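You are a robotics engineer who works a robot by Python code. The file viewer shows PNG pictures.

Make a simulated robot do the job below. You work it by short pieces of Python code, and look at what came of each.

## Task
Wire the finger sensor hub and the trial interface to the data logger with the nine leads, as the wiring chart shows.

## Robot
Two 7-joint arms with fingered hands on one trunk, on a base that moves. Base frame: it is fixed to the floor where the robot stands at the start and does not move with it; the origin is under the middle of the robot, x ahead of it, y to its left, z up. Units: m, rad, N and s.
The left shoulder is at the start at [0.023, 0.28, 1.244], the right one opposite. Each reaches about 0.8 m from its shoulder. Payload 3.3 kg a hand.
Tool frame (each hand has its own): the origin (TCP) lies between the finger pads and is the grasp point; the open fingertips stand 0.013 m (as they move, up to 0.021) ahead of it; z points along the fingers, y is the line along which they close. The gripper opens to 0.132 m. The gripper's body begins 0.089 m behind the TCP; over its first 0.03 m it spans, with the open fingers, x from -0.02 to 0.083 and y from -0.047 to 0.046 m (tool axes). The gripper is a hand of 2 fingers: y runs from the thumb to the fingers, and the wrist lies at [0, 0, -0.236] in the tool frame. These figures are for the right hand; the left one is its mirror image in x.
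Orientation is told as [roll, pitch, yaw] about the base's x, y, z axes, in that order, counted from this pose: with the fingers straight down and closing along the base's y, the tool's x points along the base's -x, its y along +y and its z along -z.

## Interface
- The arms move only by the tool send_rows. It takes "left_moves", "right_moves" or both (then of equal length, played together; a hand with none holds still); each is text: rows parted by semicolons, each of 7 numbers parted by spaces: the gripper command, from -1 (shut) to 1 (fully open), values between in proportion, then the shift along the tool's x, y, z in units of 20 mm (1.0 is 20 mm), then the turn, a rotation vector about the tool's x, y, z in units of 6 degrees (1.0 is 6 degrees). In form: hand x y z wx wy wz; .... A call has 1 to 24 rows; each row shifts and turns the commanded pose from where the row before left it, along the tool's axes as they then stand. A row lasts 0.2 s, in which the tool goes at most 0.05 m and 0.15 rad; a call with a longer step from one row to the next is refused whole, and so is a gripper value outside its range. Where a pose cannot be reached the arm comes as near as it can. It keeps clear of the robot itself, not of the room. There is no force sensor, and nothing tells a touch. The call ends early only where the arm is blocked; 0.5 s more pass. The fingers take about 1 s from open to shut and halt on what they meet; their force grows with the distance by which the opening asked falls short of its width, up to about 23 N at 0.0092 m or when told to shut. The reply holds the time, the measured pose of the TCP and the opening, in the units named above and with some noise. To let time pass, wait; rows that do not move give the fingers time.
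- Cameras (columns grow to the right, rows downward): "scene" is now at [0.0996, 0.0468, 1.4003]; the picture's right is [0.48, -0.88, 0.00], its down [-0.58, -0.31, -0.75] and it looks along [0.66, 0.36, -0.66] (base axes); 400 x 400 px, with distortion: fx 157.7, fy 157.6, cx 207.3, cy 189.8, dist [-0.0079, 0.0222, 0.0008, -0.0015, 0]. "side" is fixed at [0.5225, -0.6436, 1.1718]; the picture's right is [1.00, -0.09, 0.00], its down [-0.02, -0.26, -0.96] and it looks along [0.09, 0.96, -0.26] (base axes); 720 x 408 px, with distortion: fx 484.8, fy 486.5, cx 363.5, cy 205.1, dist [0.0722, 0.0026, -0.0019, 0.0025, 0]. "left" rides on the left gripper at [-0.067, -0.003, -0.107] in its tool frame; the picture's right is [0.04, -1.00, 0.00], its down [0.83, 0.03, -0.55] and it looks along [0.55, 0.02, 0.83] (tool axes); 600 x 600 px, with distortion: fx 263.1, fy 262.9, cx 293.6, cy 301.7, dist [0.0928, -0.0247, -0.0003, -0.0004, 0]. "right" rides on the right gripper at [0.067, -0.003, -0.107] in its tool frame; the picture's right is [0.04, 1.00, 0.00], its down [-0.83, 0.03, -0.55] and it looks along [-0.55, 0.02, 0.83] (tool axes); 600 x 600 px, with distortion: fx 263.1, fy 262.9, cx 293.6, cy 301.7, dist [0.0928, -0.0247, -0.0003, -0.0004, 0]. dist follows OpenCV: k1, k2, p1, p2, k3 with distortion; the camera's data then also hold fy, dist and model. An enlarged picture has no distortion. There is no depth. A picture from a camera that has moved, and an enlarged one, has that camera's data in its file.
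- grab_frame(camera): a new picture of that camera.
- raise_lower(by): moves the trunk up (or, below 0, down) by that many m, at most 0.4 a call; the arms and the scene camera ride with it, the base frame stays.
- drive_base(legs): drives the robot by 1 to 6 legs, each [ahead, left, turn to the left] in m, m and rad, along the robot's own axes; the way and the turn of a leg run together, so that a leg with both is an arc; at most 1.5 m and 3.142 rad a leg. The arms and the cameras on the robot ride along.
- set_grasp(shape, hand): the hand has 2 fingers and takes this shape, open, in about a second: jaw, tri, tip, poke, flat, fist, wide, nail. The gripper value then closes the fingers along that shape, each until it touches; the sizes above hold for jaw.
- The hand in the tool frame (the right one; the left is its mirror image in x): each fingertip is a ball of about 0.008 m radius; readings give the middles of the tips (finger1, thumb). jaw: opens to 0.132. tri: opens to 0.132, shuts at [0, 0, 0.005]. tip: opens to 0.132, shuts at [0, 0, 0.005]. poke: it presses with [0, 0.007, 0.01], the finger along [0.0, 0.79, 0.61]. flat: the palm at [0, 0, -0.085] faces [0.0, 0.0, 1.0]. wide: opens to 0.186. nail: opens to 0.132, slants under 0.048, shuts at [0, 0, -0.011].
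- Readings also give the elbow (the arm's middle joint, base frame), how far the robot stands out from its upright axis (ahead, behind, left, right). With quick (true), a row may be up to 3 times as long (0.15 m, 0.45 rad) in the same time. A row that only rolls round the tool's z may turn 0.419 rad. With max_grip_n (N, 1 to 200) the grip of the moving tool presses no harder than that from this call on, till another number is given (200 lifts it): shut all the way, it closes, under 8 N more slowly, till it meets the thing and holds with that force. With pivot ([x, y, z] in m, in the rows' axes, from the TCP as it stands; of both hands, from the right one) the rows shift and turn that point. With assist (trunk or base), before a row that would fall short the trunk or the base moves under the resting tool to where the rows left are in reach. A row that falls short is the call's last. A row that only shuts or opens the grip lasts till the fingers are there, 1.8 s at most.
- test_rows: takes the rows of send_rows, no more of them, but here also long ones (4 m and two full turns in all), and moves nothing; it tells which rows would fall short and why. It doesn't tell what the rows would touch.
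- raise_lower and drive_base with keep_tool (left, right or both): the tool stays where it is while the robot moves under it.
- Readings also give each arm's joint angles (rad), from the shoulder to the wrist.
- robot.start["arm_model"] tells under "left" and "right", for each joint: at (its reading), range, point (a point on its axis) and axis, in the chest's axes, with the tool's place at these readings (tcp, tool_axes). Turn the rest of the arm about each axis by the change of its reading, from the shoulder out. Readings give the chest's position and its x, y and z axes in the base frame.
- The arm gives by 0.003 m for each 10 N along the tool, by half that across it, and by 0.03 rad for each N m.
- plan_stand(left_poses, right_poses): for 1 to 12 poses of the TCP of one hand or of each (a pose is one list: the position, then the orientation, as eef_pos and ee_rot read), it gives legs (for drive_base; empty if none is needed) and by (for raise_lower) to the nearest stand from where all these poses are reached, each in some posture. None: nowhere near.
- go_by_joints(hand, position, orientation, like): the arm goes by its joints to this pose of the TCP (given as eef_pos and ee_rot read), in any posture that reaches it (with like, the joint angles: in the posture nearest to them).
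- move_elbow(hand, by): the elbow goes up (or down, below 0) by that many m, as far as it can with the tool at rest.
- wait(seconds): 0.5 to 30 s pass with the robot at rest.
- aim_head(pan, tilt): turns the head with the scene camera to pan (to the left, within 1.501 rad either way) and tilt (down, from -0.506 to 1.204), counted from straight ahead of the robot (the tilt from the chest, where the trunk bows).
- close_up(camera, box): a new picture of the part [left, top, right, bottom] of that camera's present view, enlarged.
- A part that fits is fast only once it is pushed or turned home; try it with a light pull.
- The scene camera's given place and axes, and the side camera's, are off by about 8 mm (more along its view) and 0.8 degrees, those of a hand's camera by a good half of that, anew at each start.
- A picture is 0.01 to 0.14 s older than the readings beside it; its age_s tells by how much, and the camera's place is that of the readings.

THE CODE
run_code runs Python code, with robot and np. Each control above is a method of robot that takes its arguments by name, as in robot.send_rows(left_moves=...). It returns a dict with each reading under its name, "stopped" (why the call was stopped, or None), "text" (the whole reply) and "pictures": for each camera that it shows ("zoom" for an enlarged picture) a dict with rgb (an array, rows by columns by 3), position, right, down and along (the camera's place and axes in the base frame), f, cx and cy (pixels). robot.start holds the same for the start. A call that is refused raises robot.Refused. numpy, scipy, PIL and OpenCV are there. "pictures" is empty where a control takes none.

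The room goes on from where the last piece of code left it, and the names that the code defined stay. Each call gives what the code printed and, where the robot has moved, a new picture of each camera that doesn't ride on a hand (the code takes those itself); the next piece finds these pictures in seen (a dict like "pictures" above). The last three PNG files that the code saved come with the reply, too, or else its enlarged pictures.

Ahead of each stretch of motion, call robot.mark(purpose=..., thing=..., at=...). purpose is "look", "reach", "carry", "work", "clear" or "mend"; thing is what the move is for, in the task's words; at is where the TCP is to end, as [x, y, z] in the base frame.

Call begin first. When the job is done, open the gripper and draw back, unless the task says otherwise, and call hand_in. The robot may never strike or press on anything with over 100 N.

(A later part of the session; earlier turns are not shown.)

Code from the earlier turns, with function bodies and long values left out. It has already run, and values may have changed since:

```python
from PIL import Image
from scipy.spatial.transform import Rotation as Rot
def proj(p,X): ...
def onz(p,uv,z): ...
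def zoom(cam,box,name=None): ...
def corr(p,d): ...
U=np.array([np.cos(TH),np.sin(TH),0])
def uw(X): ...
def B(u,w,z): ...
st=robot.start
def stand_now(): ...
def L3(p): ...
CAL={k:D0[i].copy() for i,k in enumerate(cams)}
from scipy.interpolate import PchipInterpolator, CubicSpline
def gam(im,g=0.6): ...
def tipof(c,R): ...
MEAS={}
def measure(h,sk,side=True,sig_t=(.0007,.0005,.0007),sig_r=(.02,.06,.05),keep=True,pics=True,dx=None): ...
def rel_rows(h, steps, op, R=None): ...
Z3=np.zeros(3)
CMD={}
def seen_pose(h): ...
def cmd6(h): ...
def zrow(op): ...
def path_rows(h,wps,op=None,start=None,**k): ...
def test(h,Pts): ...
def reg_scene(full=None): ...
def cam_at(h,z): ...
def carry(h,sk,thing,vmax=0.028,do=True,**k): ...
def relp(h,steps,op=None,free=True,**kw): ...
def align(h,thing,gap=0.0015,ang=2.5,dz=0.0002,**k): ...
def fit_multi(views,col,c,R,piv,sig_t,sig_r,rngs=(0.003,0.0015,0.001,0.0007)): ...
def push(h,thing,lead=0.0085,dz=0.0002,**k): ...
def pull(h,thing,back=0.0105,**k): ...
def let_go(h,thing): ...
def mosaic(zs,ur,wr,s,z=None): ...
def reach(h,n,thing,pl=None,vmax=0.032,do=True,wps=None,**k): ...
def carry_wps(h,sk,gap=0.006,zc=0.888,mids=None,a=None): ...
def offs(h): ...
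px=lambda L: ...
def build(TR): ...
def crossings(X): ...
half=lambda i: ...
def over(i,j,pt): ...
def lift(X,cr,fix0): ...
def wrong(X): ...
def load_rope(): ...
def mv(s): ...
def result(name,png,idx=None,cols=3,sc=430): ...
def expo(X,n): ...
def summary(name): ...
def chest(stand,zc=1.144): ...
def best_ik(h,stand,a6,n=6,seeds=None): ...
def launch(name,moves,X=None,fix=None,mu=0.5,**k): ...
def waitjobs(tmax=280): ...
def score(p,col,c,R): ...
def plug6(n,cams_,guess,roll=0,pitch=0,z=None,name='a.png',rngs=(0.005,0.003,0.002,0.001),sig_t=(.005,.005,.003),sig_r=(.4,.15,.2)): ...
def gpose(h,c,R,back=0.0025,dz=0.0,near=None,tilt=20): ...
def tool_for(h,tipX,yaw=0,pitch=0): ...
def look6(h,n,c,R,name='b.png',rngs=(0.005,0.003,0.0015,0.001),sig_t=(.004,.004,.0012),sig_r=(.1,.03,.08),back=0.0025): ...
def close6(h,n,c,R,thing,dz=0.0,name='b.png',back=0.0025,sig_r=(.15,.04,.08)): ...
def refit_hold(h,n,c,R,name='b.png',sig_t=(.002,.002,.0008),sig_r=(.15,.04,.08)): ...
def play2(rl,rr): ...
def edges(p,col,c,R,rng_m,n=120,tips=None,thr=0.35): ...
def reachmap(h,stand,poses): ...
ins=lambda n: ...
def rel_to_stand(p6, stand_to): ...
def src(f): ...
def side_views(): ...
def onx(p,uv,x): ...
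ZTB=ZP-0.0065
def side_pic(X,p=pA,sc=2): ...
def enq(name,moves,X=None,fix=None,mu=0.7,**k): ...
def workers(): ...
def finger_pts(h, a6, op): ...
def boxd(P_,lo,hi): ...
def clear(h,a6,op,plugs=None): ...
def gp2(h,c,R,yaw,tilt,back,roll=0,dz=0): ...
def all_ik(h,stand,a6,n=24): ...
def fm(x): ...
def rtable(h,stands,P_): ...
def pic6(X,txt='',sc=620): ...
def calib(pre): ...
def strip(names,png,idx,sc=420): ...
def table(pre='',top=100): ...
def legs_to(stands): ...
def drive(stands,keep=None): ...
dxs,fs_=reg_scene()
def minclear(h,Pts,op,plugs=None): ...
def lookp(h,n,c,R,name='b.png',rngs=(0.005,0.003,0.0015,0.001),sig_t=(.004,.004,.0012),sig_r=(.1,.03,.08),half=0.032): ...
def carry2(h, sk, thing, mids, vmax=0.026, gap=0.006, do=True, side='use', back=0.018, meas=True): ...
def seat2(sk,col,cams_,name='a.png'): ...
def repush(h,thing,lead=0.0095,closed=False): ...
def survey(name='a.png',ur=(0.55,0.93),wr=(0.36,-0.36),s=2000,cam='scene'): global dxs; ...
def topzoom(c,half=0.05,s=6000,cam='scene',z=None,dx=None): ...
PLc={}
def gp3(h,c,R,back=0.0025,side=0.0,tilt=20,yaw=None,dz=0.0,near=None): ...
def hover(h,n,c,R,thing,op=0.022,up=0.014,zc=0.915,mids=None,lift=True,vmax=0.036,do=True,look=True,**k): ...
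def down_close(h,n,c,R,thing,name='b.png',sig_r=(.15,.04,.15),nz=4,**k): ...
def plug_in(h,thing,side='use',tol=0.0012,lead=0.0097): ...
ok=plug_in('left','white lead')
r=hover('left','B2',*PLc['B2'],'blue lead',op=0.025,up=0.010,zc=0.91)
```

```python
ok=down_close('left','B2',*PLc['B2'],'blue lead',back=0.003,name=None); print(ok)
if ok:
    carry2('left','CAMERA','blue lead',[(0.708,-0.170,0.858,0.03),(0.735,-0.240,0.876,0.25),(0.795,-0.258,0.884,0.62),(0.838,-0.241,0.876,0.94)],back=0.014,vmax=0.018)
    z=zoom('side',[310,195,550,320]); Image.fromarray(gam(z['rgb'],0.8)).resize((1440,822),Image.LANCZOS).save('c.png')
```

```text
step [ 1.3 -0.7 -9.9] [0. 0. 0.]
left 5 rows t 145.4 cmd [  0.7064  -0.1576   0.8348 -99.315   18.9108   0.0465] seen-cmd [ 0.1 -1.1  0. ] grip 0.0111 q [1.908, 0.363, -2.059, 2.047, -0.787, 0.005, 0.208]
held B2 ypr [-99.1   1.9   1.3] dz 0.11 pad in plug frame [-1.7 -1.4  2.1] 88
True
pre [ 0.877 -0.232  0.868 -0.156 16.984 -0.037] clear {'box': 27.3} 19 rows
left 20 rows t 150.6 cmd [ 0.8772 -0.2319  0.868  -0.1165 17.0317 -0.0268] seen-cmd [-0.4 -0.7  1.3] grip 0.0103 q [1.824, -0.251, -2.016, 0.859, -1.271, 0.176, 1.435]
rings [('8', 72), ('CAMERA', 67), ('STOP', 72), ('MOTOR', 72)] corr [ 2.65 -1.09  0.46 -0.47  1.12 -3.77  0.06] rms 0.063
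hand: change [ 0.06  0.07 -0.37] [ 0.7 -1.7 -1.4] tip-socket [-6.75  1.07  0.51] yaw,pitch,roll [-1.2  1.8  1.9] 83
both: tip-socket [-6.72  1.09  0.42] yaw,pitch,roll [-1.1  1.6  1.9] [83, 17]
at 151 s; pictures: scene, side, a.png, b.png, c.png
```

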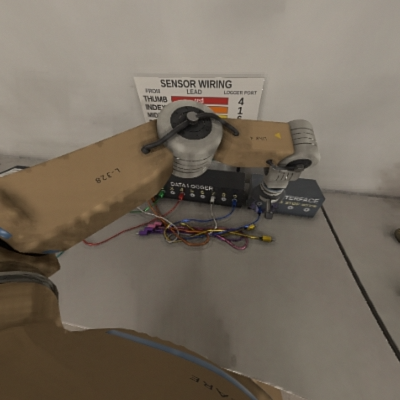

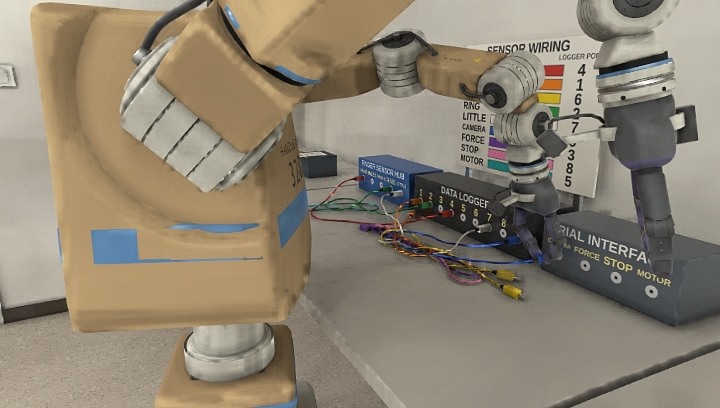

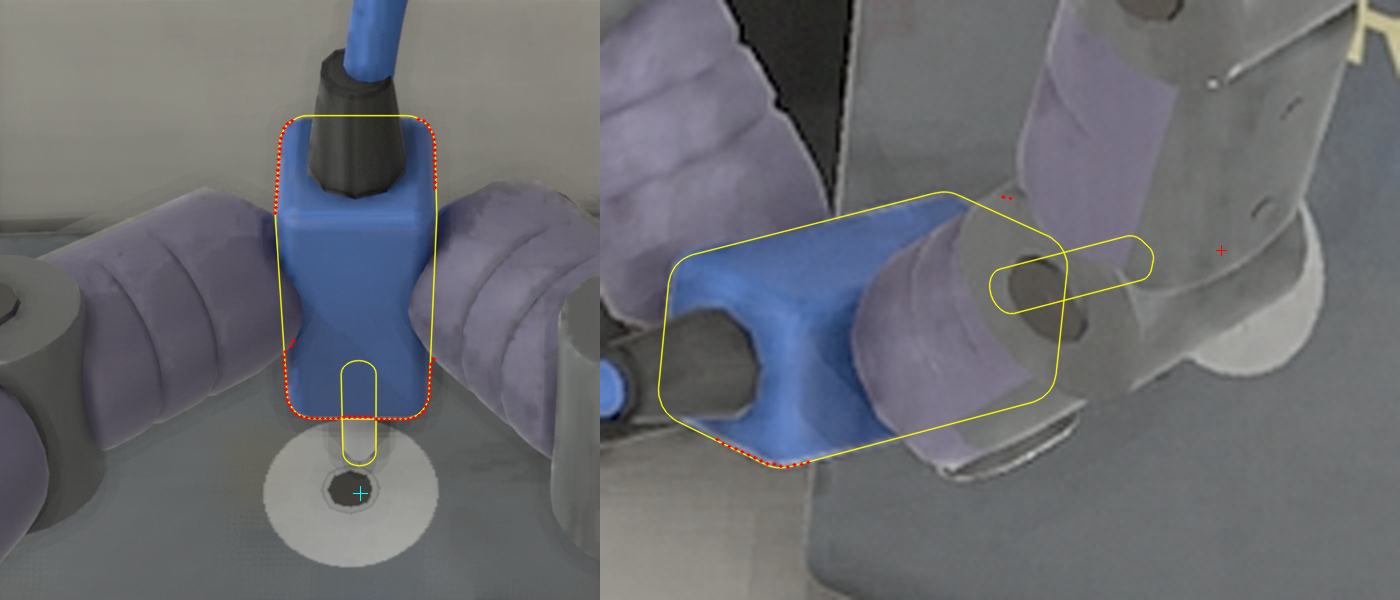

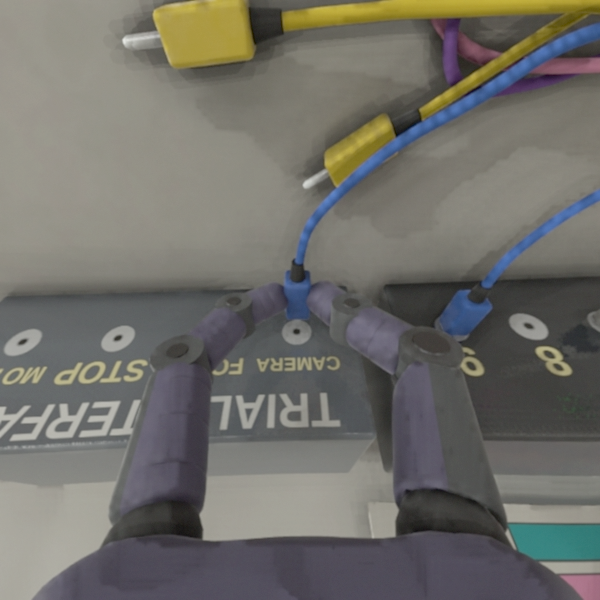

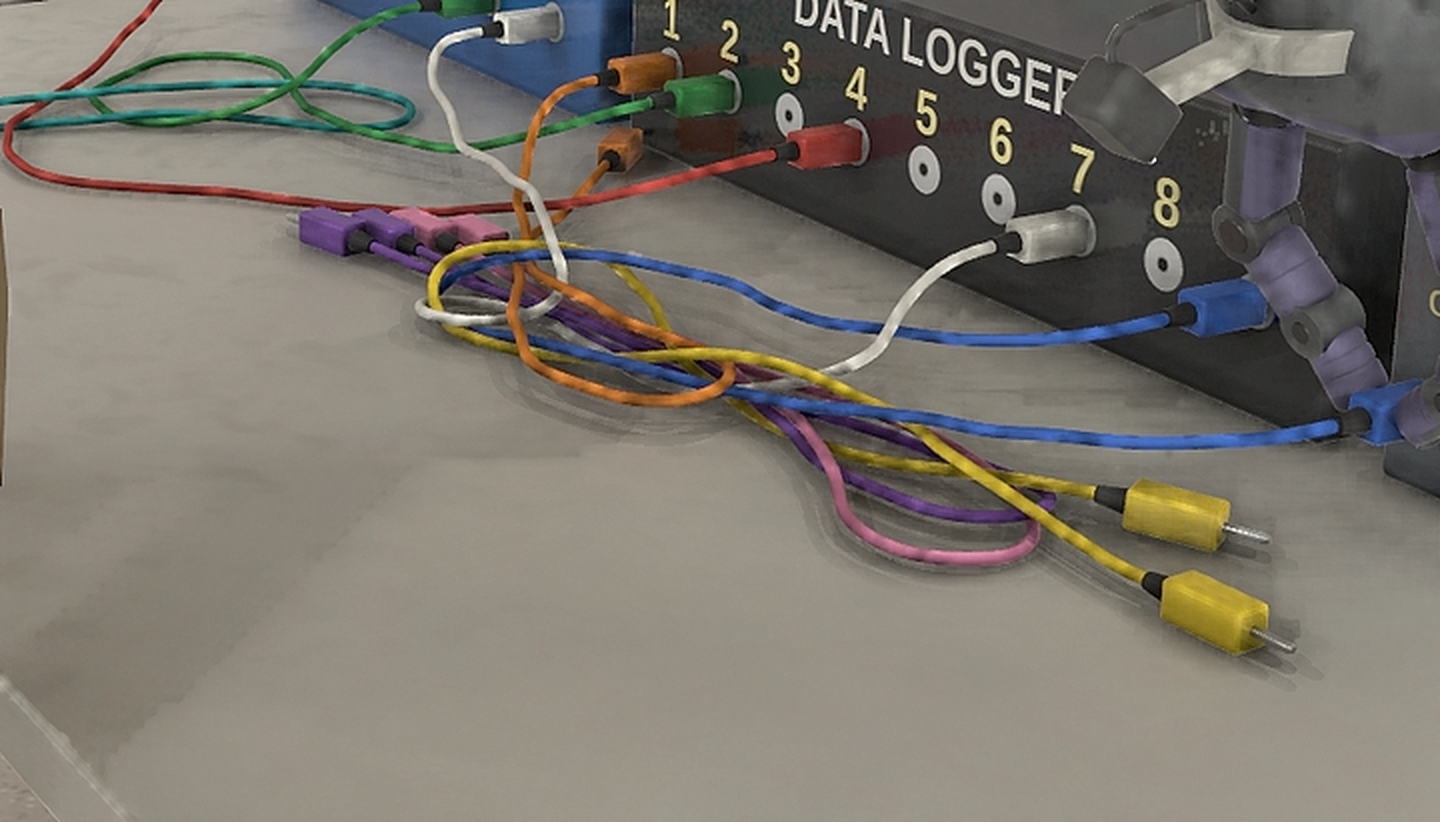

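```python
ok=plug_in('left','blue lead'); print(ok)
z=zoom('side',[310,195,550,320]); Image.fromarray(gam(z['rgb'],0.8)).resize((1440,822),Image.LANCZOS).save('a.png'); survey('c.png')
```

```text
align [ 4.75 -1.07 -0.01] [0. 0. 0.]
left 2 rows t 151.0 cmd [ 0.8817 -0.2333  0.8677 -0.0871 17.033  -0.0095] seen-cmd [-0.7 -0.9 -0.6] grip 0.0103 q [1.82, -0.264, -2.032, 0.817, -1.265, 0.197, 1.41]
rings [('9', 40), ('CAMERA', 56), ('STOP', 72), ('MOTOR', 72)] corr [ 3.68 -1.11 -1.55 -1.24  2.26 -2.63  0.06] rms 0.048
hand: change [-0.02  0.01 -0.01] [-0.1  0.4 -0.2] tip-socket [-3.57  1.46  0.82] yaw,pitch,roll [-1.3  1.3  1.9] 82
both: tip-socket [-3.61  1.45  0.79] yaw,pitch,roll [-1.3  1.1  1.9] [82, 11]
not centred [-3.5706  1.456   0.8244]
False
scene reg 8 [-1.   0.3 -0.1 -1.  -0.5  0.4]
at 151 s; pictures: scene, side, a.png, c.png
```

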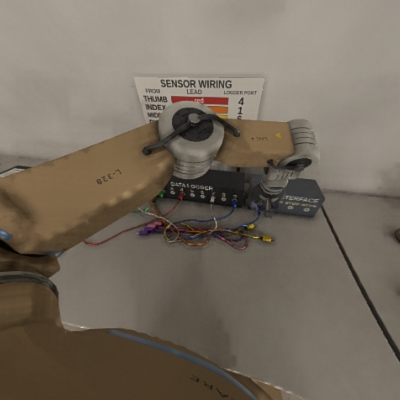

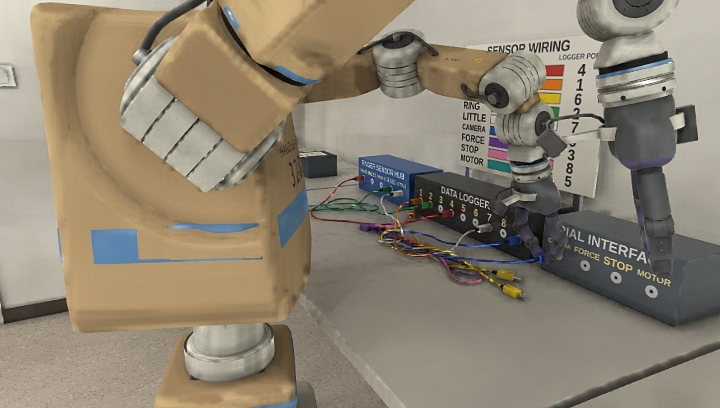

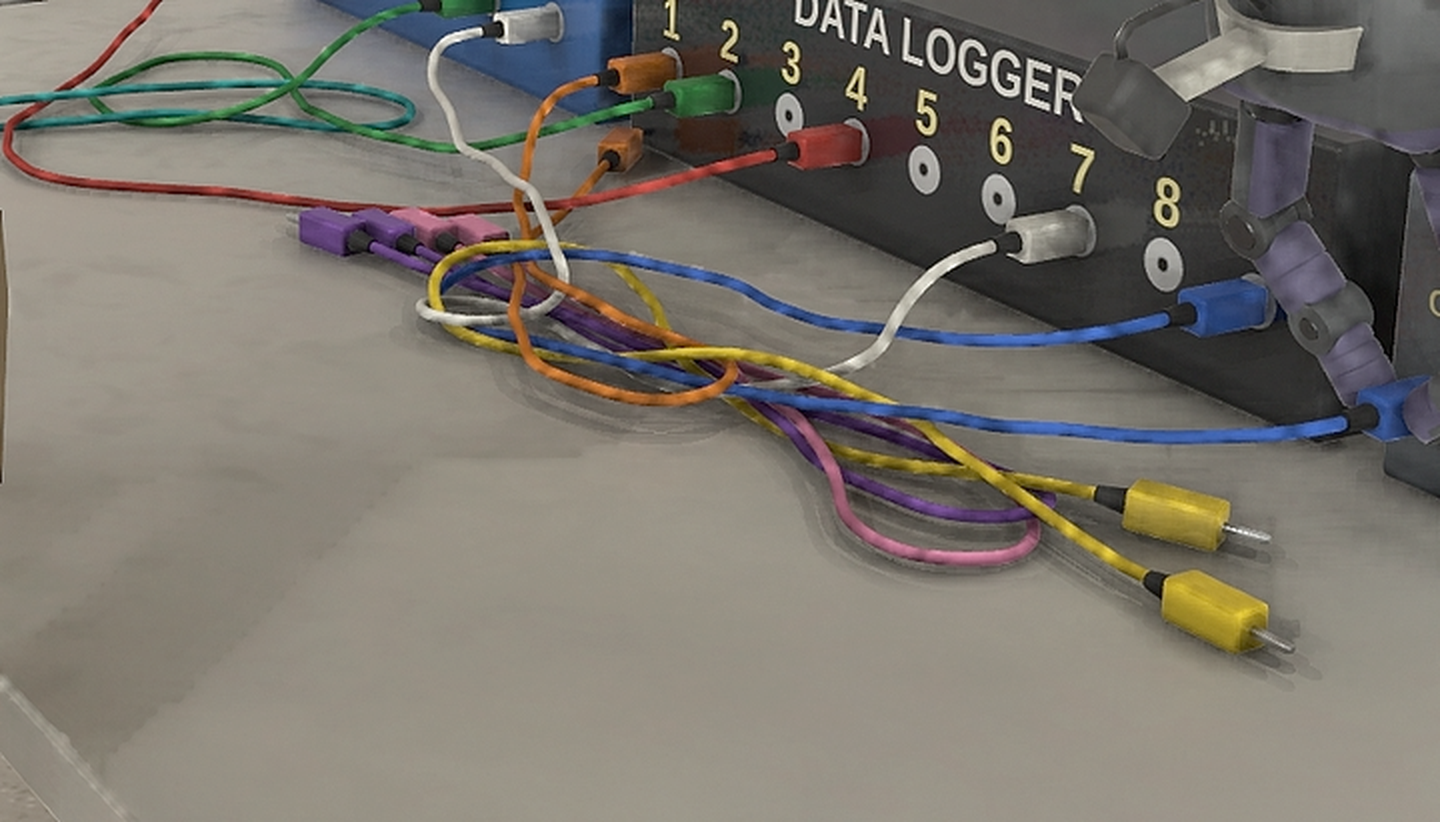

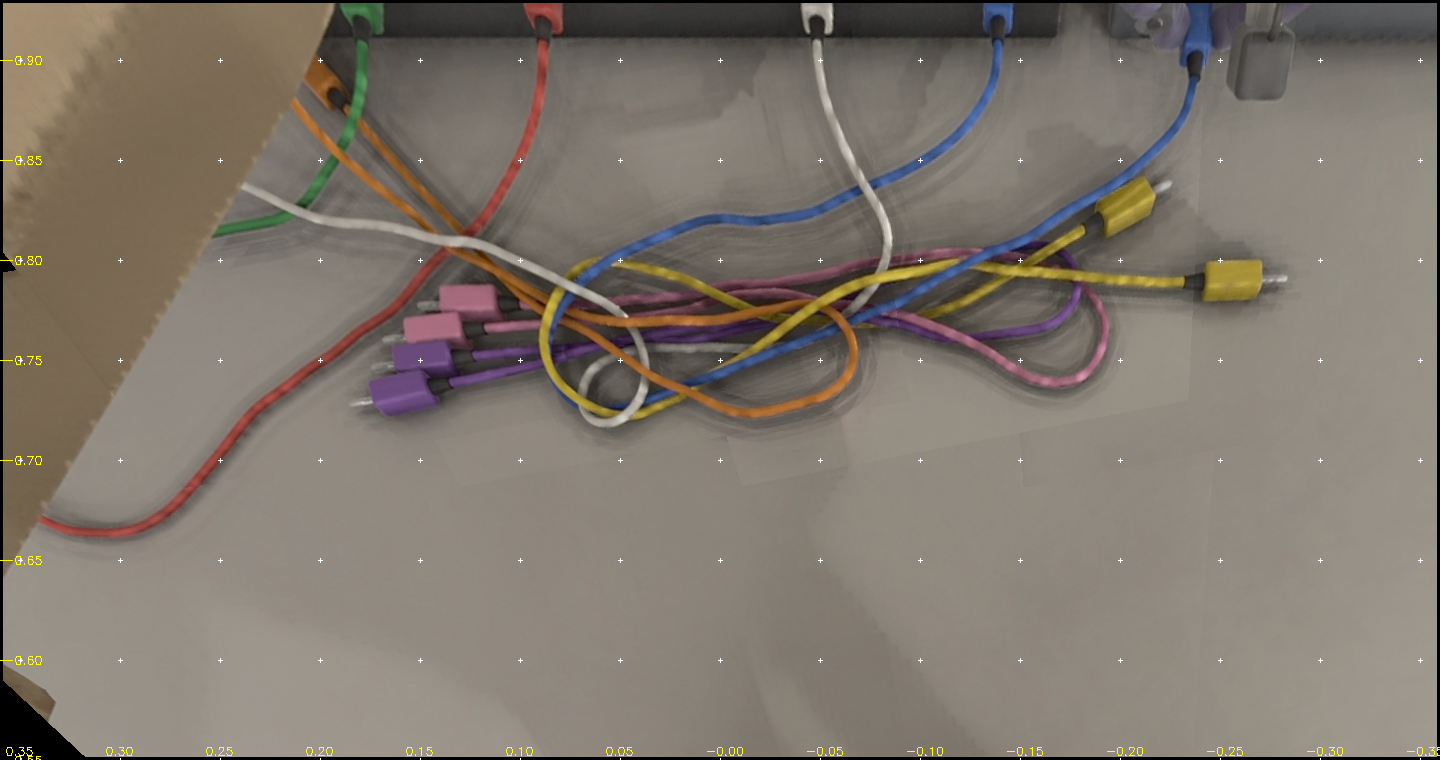

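```python
m=measure('left','CAMERA',side='use'); m=measure('left','CAMERA',side='use'); print(st['clock'])
r=robot.test_rows(left_moves=rel_rows('left',[(U*0.013,),(U*0.013,)],0.0,R=CMD['left'][1])); print(r['text'])
```

```text
rings [('9', 40), ('CAMERA', 56), ('STOP', 72), ('MOTOR', 72)] corr [ 3.68 -1.11 -1.55 -1.24  2.25 -2.63  0.06] rms 0.048
hand: change [-0.01 -0.    0.02] [-0.   0.1 -0. ] tip-socket [-3.58  1.45  0.79] yaw,pitch,roll [-1.3  1.2  1.8] 82
both: tip-socket [-3.64  1.45  0.8 ] yaw,pitch,roll [-1.3  1.1  1.8] [82, 11]
rings [('9', 40), ('CAMERA', 56), ('STOP', 72), ('MOTOR', 72)] corr [ 3.68 -1.12 -1.55 -1.25  2.27 -2.63  0.06] rms 0.048
hand: change [ 0. -0. -0.] [-0.  0. -0.] tip-socket [-3.58  1.44  0.79] yaw,pitch,roll [-1.3  1.2  1.8] 82
both: tip-socket [-3.64  1.44  0.79] yaw,pitch,roll [-1.3  1.1  1.8] [82, 11]
151.0
left hand would fall short: row 1, 2 (row 1: the arm would meet the robot's body; short by 0.004 m and 0.0 rad; another posture of the arm reaches the last pose; with assist the robot looks for a place from which the rows are in reach)
left fingertips at the last pose, as now bent (base frame): [[0.934, 0.116, 0.863], [0.925, 0.138, 0.864]]
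at 151 s; pictures: scene, side, a.png
```

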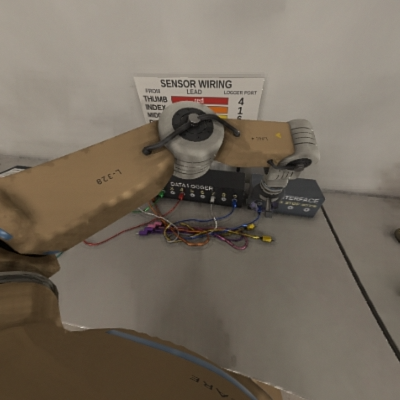

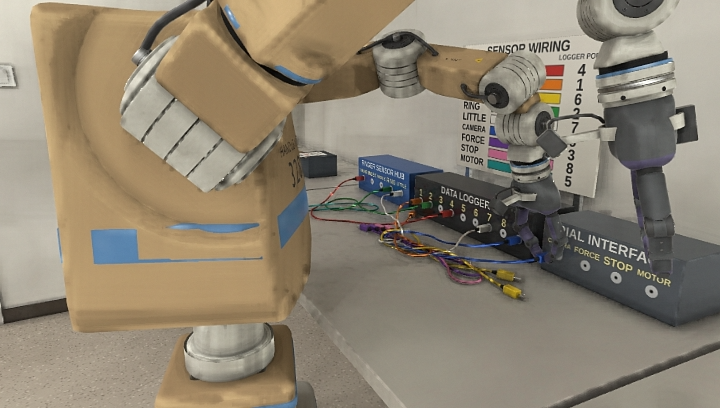

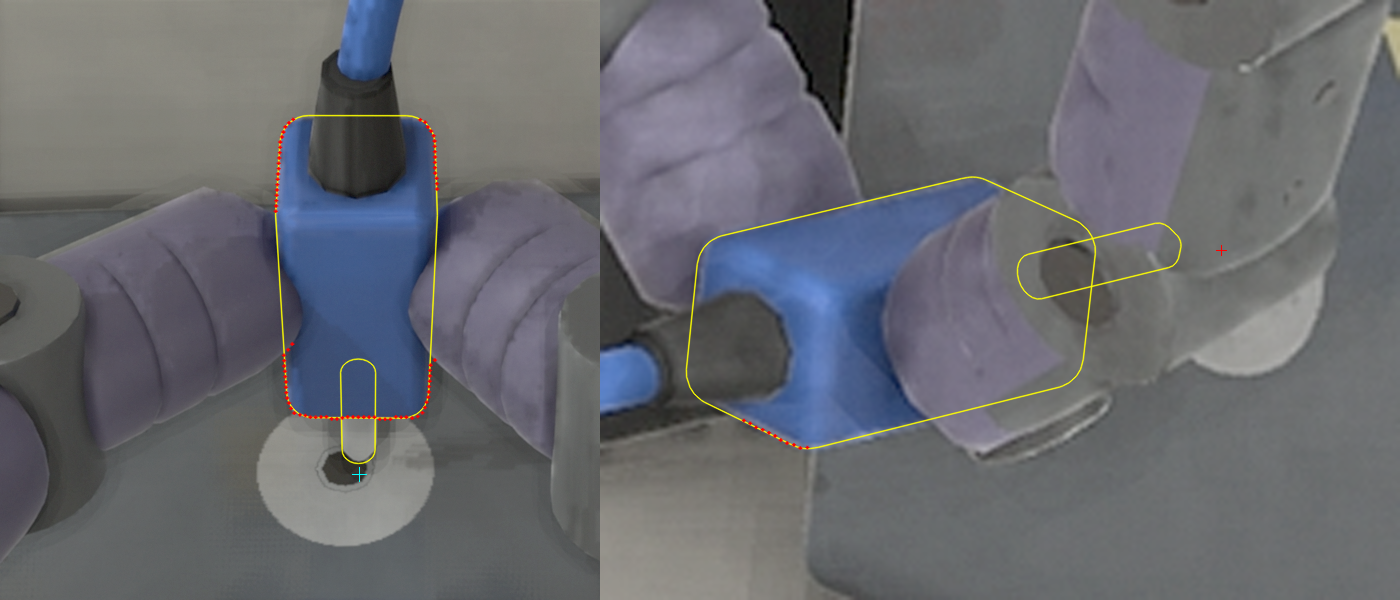

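```python
h='left'; m=MEAS[h]; tip=tipof(m['c'],m['R']); print(uw(seen_pose(h)[0]),cmd6(h))
for ang in (-3,-5,-7):
    w_=U*np.radians(ang); d=Rot.from_rotvec(w_).apply(m['tp']-tip)-(m['tp']-tip)
    r=robot.test_rows(left_moves=rel_rows(h,[(d+B(0,-0.0005,0),w_),(U*0.014,),(U*0.014,)],0.0,R=CMD[h][1])); print(ang,uw(d)*1000,r['text'][:200])
```

```text
[ 0.8813 -0.2339  0.8673] [ 0.8817 -0.2333  0.8677 -0.0871 17.033  -0.0095]
-3 [ 0.      0.154  -0.0269] every row is in reach
left fingertips at the last pose, as now bent (base frame): [[0.937, 0.116, 0.864], [0.927, 0.138, 0.864]]
-5 [-0.      0.2558 -0.0493] every row is in reach
left fingertips at the last pose, as now bent (base frame): [[0.937, 0.116, 0.864], [0.927, 0.138, 0.863]]
-7 [ 0.      0.3568 -0.0753] every row is in reach
left fingertips at the last pose, as now bent (base frame): [[0.937, 0.116, 0.865], [0.927, 0.138, 0.863]]
at 151 s; pictures: scene, side
```

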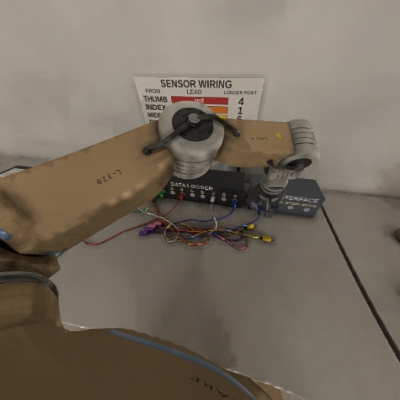

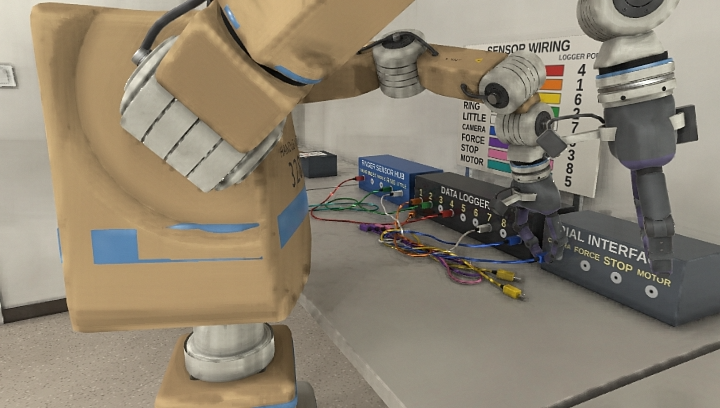

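```python
w_=U*np.radians(-5); d=Rot.from_rotvec(w_).apply(m['tp']-tip)-(m['tp']-tip)+B(0,-0.0005,0)
robot.mark(purpose='carry',thing='blue lead',at=L3(CMD[h][0]+d)); relp(h,[(d,w_),(Z3,)]); m=measure(h,'CAMERA',side='use')
ok=plug_in('left','blue lead'); print(ok)
```

```text
left 2 rows t 151.8 cmd [ 0.882  -0.2337  0.8677  1.4301 16.9232 -5.2265] seen-cmd [ 0.7 -0.5  0. ] grip 0.0111 q [1.819, -0.134, -1.943, 0.997, -1.215, 0.099, 1.475]
rings [('8', 72), ('CAMERA', 54), ('STOP', 72), ('MOTOR', 72)] corr [ 2.49 -1.27 -1.75 -0.18  1.45 -2.99  0.06] rms 0.045
hand: change [0.01 0.1  0.01] [-0.7  0.5 -0.6] tip-socket [-2.22 -0.48  0.36] yaw,pitch,roll [-1.9  0.6 -3.9] 82
both: tip-socket [-2.4  -0.51  0.41] yaw,pitch,roll [-2.   0.3 -4.1] [82, 10]
left 7 rows t 153.8 cmd [ 0.9074 -0.2341  0.8681  1.4301 16.9232 -5.2265] seen-cmd [-8.  -1.2  0. ] grip 0.0119 q [1.798, -0.192, -2.004, 0.801, -1.189, 0.197, 1.358]
rings [('8', 57), ('9', 44), ('FORCE', 48), ('STOP', 72), ('MOTOR', 72)] corr [ 2.89 -0.68 -0.36 -1.09  0.67 -2.47  0.06] rms 0.054
hand: change [-2.24  0.07  0.92] [ 1.8 -0.8  2.5] tip-socket [13.18  0.15  0.89] yaw,pitch,roll [ 0.4  0.7 -2.2] 94
both: tip-socket [12.9   0.14  1.  ] yaw,pitch,roll [ 0.3  0.4 -2.4] [91, 3]
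left 3 rows t 154.8 cmd [ 0.8959 -0.2341  0.8681  1.4301 16.9232 -5.2265] seen-cmd [ 2.3  0.8 -0.7] grip 0.0113 q [1.806, -0.157, -1.967, 0.895, -1.197, 0.134, 1.407]
rings [('8', 63), ('9', 45), ('FORCE', 46), ('STOP', 72), ('MOTOR', 72)] corr [ 1.73 -0.06 -1.61  0.32  2.18 -1.87  0.05] rms 0.054
hand: change [ 1.08 -0.08  0.07] [-0.2  1.  -0.6] tip-socket [12.67  0.14  1.1 ] yaw,pitch,roll [ 0.   0.6 -2.5] 83
both: tip-socket [12.66  0.12  1.12] yaw,pitch,roll [-0.   0.7 -2.7] [83, 2]
left 2 rows t 155.9 cmd [ 0.896  -0.2342  0.8681  1.4024 16.9452 -5.3261] seen-cmd [ 0.4 -0.3  0.2] grip 0.0275 q [1.808, -0.157, -1.965, 0.899, -1.199, 0.134, 1.41]
seated CAMERA centre-socket [-14.76   0.35   0.55] ypr [-0.   0.9 -1.1] 137
seated CAMERA ['side'] [-14.66  -0.17   0.18] ypr [-1.   0.2  0.9] [100]
True
at 156 s; pictures: scene, side, a.png, b.png
```

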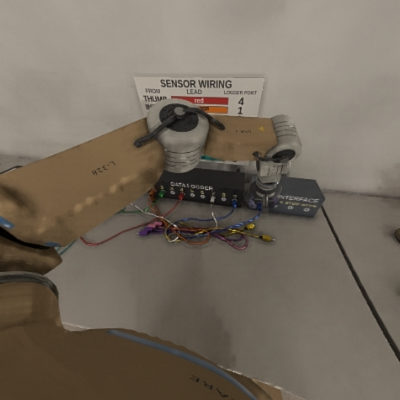

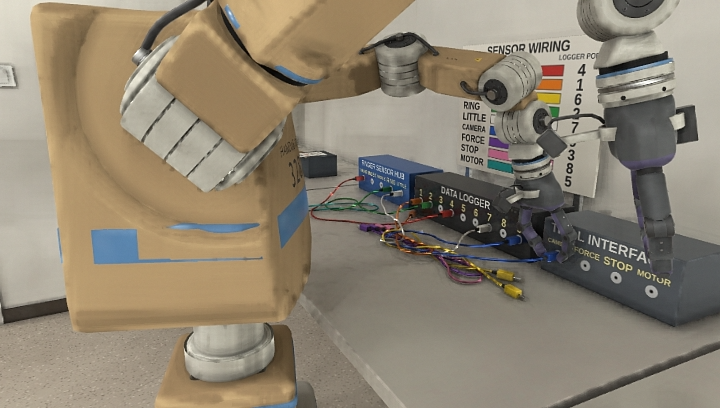

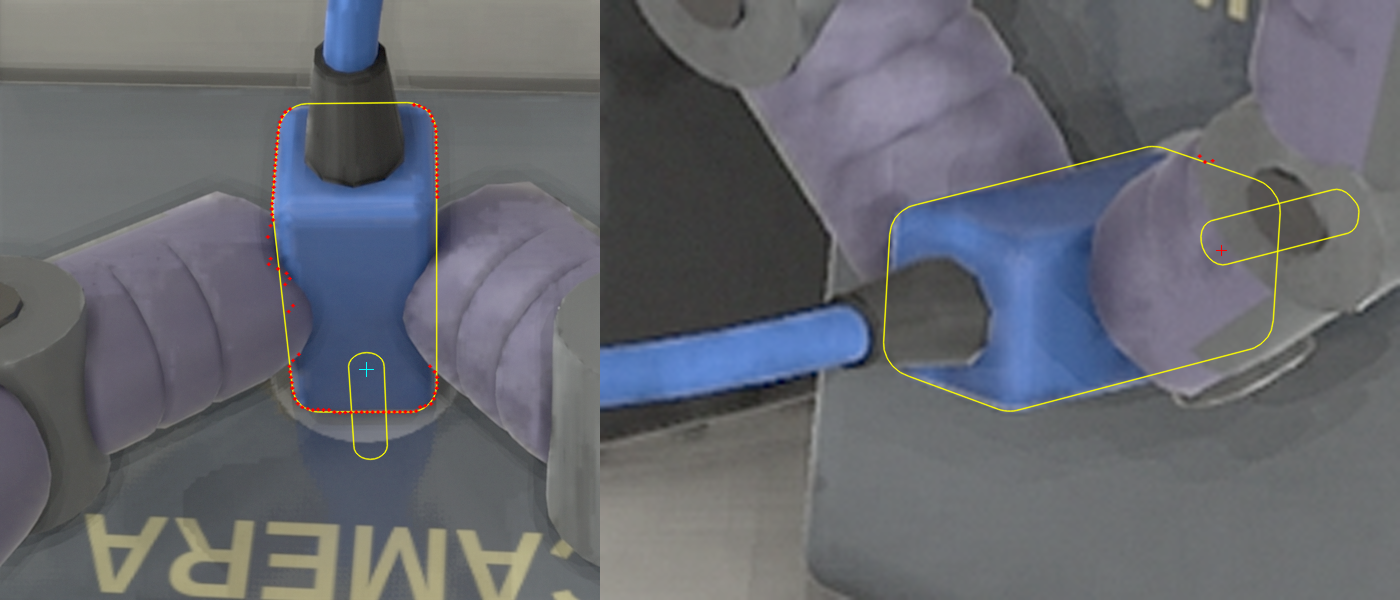

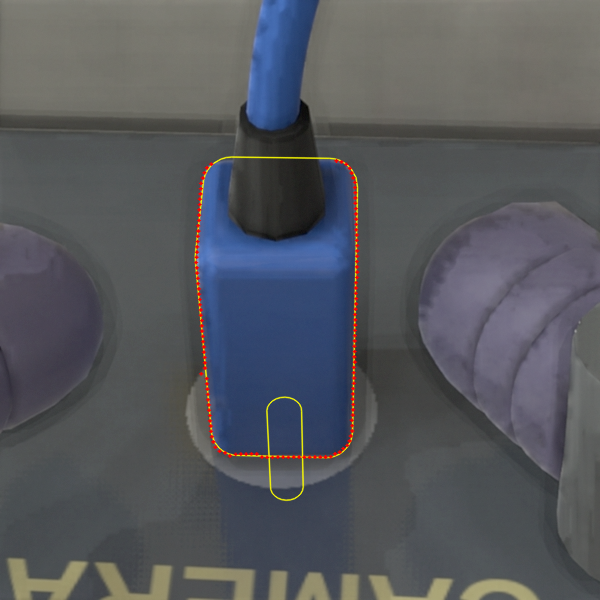

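```python
def big(cam,box,name,wd=1400,g=0.75):
    z=zoom(cam,box); Image.fromarray(gam(z['rgb'],g)).resize((wd,int(wd*z['rgb'].shape[0]/z['rgb'].shape[1])),Image.LANCZOS).save(name); return z
dxs,fs_=reg_scene()
ZK1=big('side',[355,218,455,275],'a.png'); ZK2=big('scene',[133,195,213,275],'b.png',1200,0.6); ZK3=big('scene',[198,195,278,275],'c.png',1200,0.6)
```

```text
scene reg 7 [-1.   0.3  0.  -1.  -0.4  0.5]
at 156 s; pictures: a.png, b.png, c.png
```

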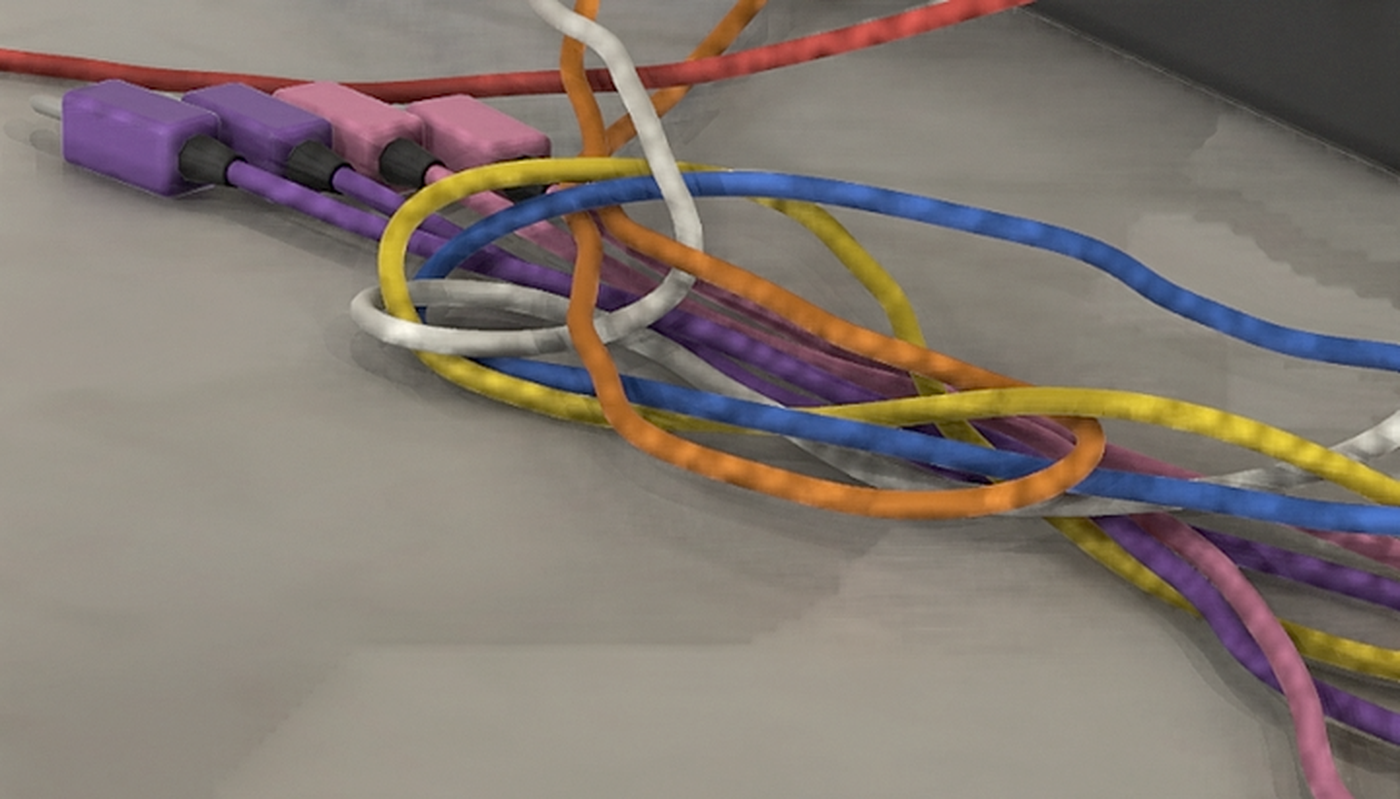

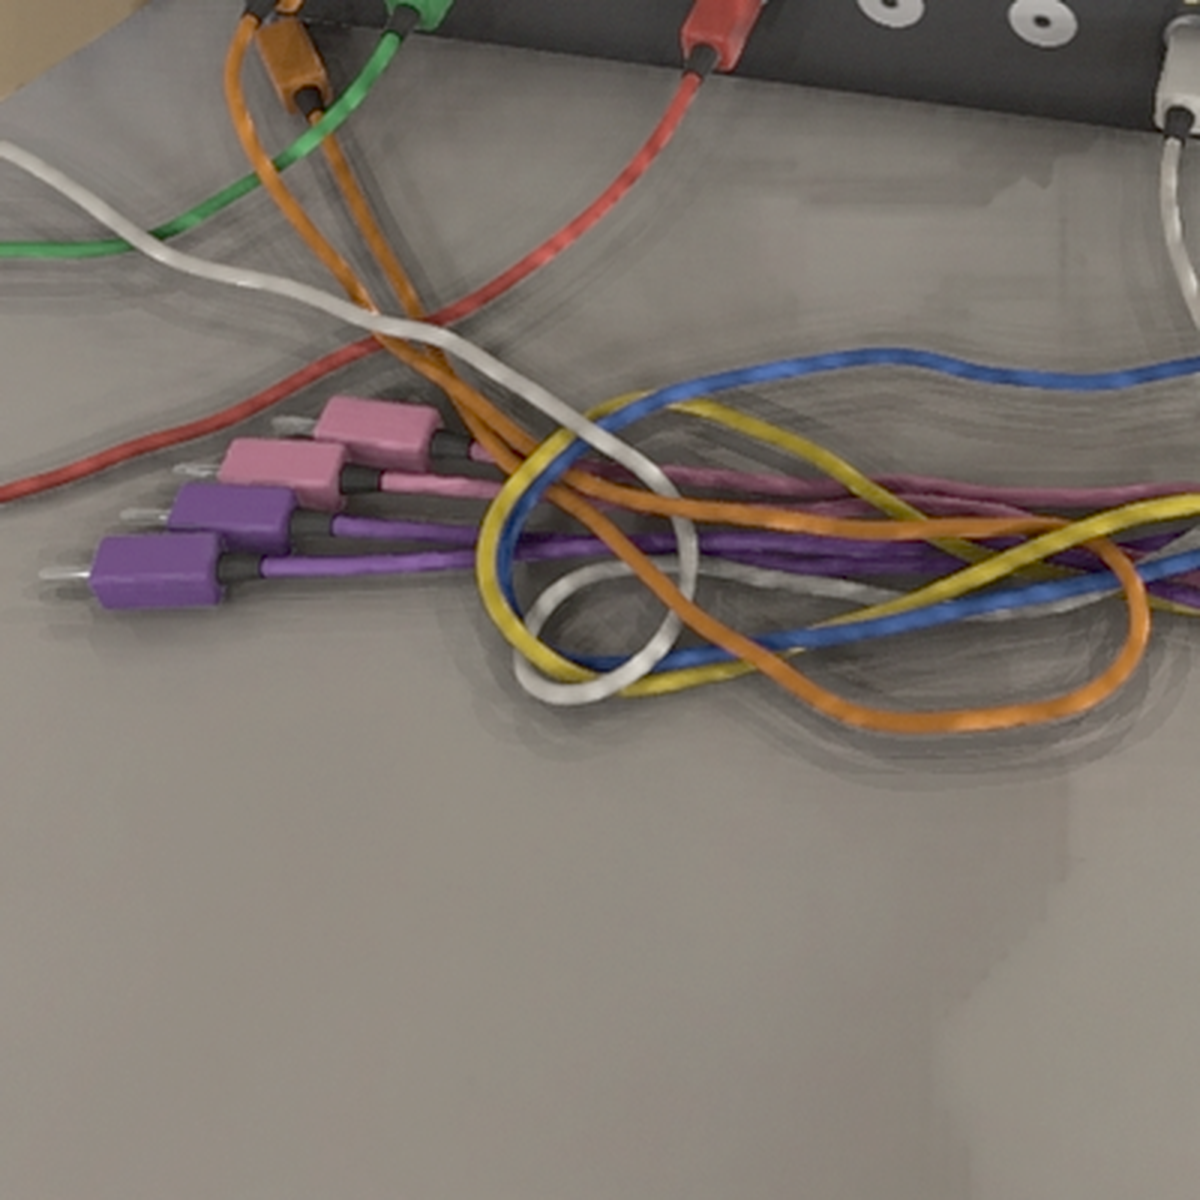

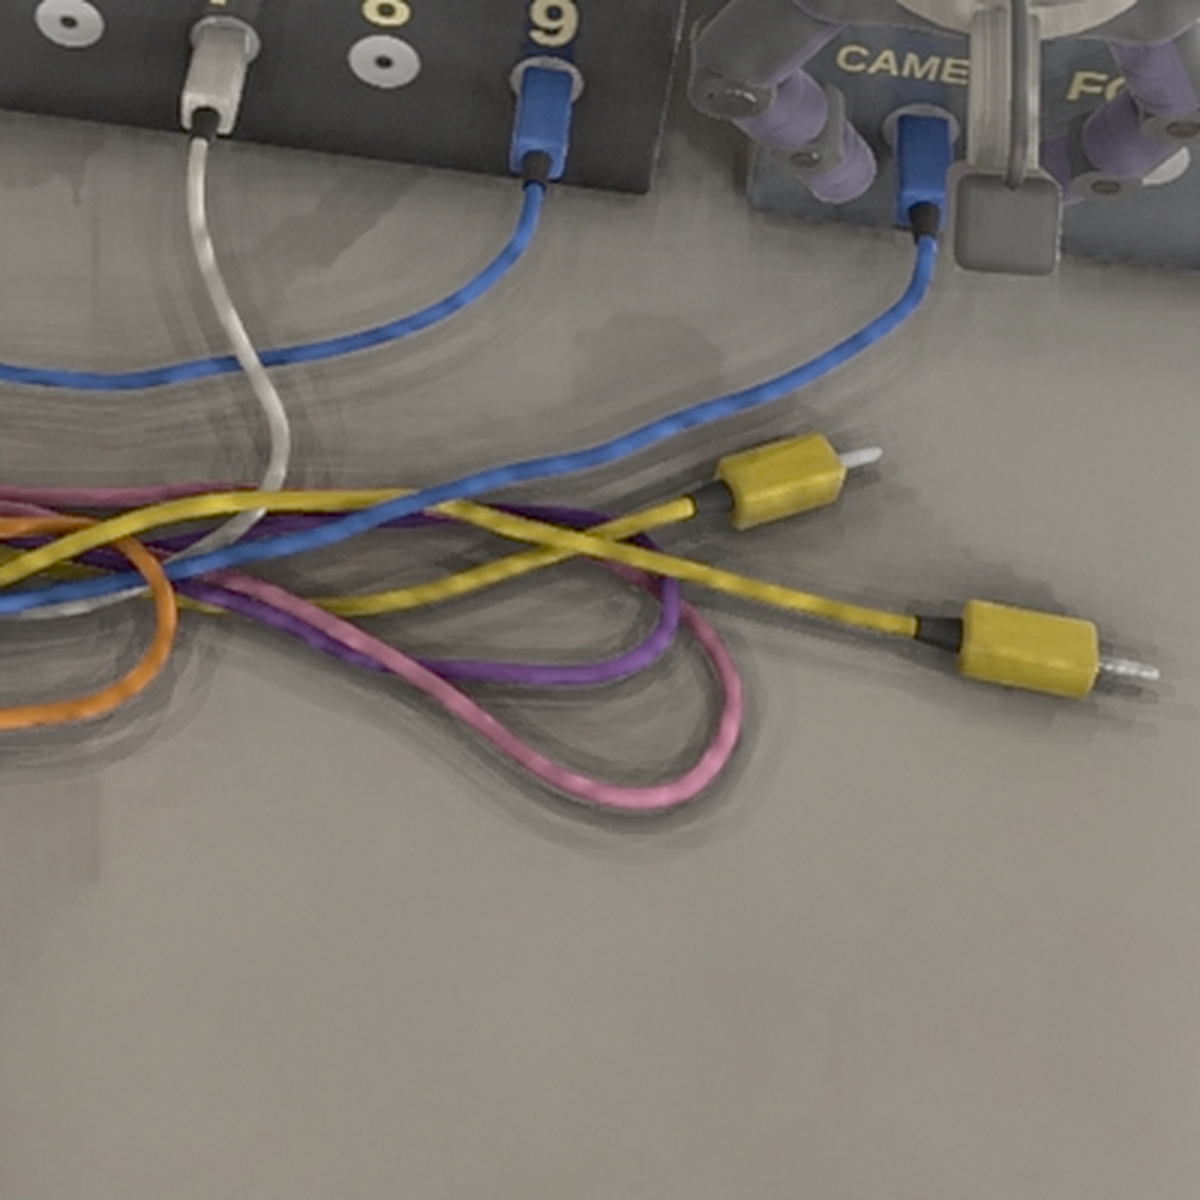

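```python
pS=corr(ZK1,CAL['s']); pC=corr(corr(ZK2,CAL['c']),dxs); kS=1400/ZK1['rgb'].shape[1]; kC=1200/ZK2['rgb'].shape[1]
def dense(L,n=200):
    a=np.array(L,float); s_=np.r_[0,np.cumsum(np.linalg.norm(np.diff(a,axis=0),axis=1))]; return CubicSpline(s_,a)(np.linspace(0,s_[-1],n))
def curve3(pa,La,pb,Lb,zr=(0.002,0.045),n=14):
    # points of curve a, height found where the ray meets curve b in the other picture
    Db_=dense(Lb,400); out=[]
    for uv in dense(La,n):
        zz=np.arange(zr[0],zr[1],0.0003); X=np.array([onz(pa,uv,ZTB+z_) for z_ in zz]); d=np.linalg.norm(proj(pb,X)[:,None]-Db_[None],axis=2).min(1); i=d.argmin()
        out.append(np.r_[uw(X[i])[:2],zz[i],d[i]])
    return np.array(out)
sc=lambda L,k:[((x+.5)/k-.5,(y+.5)/k-.5) for x,y in L]
Ys=sc([(720,170),(640,163),(560,166),(480,178),(425,202),(393,240),(392,285),(405,330),(440,368),(500,392),(580,410)],kS); Yc=sc([(600,412),(560,445),(520,485),(492,530),(487,580),(505,625),(545,660),(590,680)],kC)
Bs=sc([(850,192),(740,183),(640,188),(560,202),(495,228),(445,258),(422,290),(425,320),(470,360),(560,382),(700,408)],kS); Bc=sc([(640,408),(590,440),(548,478),(515,520),(503,565),(515,615),(560,655),(620,668)],kC)
Y3=curve3(pC,Yc,pS,Ys); B3=curve3(pC,Bc,pS,Bs); print(np.c_[Y3,B3].round(4))
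```

```text
[[0.7852 0.0673 0.0185 0.276  0.7887 0.0587 0.0176 0.5273]
 [0.7791 0.0702 0.0191 0.2599 0.7839 0.0635 0.017  0.11  ]
 [0.7731 0.0731 0.0194 0.39   0.7787 0.0678 0.0161 0.3453]
 [0.7673 0.0759 0.0191 0.2571 0.773  0.0714 0.0152 0.4666]
 [0.7613 0.0782 0.0188 0.3568 0.7673 0.0747 0.014  0.3708]
 [0.7551 0.0798 0.0182 0.0409 0.7618 0.0778 0.0119 0.231 ]
 [0.7488 0.0801 0.0173 0.4339 0.756  0.0796 0.0095 0.3255]
 [0.7425 0.0787 0.0161 0.341  0.7494 0.079  0.0077 0.3028]
 [0.7366 0.0758 0.0146 0.3196 0.7428 0.0762 0.0062 0.1911]
 [0.7322 0.0719 0.0122 0.2577 0.7378 0.072  0.0038 0.2126]
 [0.7298 0.0675 0.0086 0.2955 0.7341 0.0662 0.002  2.1332]
 [0.7263 0.0608 0.0092 0.0555 0.7295 0.0576 0.0053 1.3664]
 [0.7205 0.0514 0.0161 0.1727 0.7294 0.051  0.0035 0.2207]
 [0.7152 0.0422 0.0236 0.0706 0.7204 0.0378 0.0212 0.1143]]
at 156 s; pictures: none, as the robot has not moved
```

```python
PLf={'pin':[0.755,0.08,0.846,0,10],'pi0':[0.755,0.08,0.846,0,0],'p2':[0.745,0.2,0.875,0,10],'p3':[0.725,0.35,0.91,0,10],'p4':[0.70,0.52,0.95,0,10],'lay':[0.57,0.3,0.85,0,10],'Ob':[0.725,-0.02,0.84,-90,15],'IND':ins('INDEX'),'MID':ins('MIDDLE'),'6':ins('6'),'3':ins('3'),'5':ins('5')}
rtable('left',[stand_now(),(0.35,-0.135,-5),(0.35,-0.05,-10),(0.35,0.0,-10),(0.35,-0.05,0),(0.35,-0.1,5),(0.31,-0.1,-10)],PLf)
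PRt={'kp':[0.762,-0.125,0.835,-120,10],'kp2':[0.762,-0.125,0.835,60,10],'tip':[0.765,-0.19,0.835,0,15],'end':[0.65,-0.6,0.86,0,15],'en2':[0.65,-0.6,0.86,60,15],'Ob':[0.725,-0.02,0.84,90,15],'pk':[0.72,-0.28,0.835,75,20],'STOP':ins('STOP'),'FOR':ins('FORCE'),'8':ins('8'),'3':ins('3')}
rtable('right',[stand_now(),(0.35,-0.135,-5),(0.35,-0.05,-10),(0.35,0.0,-10),(0.35,-0.05,0),(0.35,-0.1,5),(0.31,-0.1,-10)],PRt)
h='left'; a=cmd6(h); t=np.array([0.755,0.08,0.846,0,10,0])
rows,Pts=path_rows(h,[a+[-0.012,0.003,0.03,0,0,0],[0.83,-0.10,0.925,0,14,0],[0.76,0.065,0.89,0,10,0],t,[0.745,0.2,0.875,0,10,0],[0.725,0.35,0.91,0,10,0],[0.70,0.52,0.95,0,10,0]],0.015); print(test(h,Pts))
```

```text
left                 pin pi0 p2  p3  p4  lay Ob  IND MID 6   3   5  
(0.35, -0.135, -17.05) 17  17   .  40  37   .  27  52  20  24  21  23 
(0.35, -0.135, -5.0) 25  25  13   .  43   .  37  43  27  28  28  28 
(0.35, -0.05, -10.0) 28  28  17   .  38   .  39  25  24  25  27  26 
(0.35, 0.0, -10.0)   29  30  22   .  37   .  41  24  24  22  27  25 
(0.35, -0.05, 0.0)   30  30  25   8   .   .  41  29  29  15  29  25 
(0.35, -0.1, 5.0)    31  29  25  11   .   .  40  38  45  17  29  27 
(0.31, -0.1, -10.0)  25  25  14   .  42   .  37  45  27  25  27  26 
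right                kp  kp2 tip end en2 Ob  pk  STO FOR 8   3  
(0.35, -0.135, -17.05)  .   .   .  24  25   .  43  11   .   .   . 
(0.35, -0.135, -5.0)  .  12  23   9  11   .  42  29  27   .   . 
(0.35, -0.05, -10.0)  .  29  31  15  13   7  40  29  28   .   . 
(0.35, 0.0, -10.0)    .  36  32  15  11  26  38  30  29   .   . 
(0.35, -0.05, 0.0)    .  36  30  51   .  33  37  29  29  13   . 
(0.35, -0.1, 5.0)     .  36  29  27  55  26  37  28  28  11   . 
(0.31, -0.1, -10.0)   .   .  19  20  20   .  41  27  15   .   . 
left hand would fall short: row 15, 16, 17, 18, 19, 20, 21, 22, 23 (row 15: joint 3, 5 at its end (1 is at the shoulder); short by 0.036 m and 0.0 rad; another posture of the arm reaches the last pose; with assist the robot looks for a place from which the rows are in reach)
left fingertips at the last pose, as now bent (base frame): [[0.461, 0.726, 0.944], [0.445, 0.766, 0.944]]
False
at 156 s; pictures: scene, side
```

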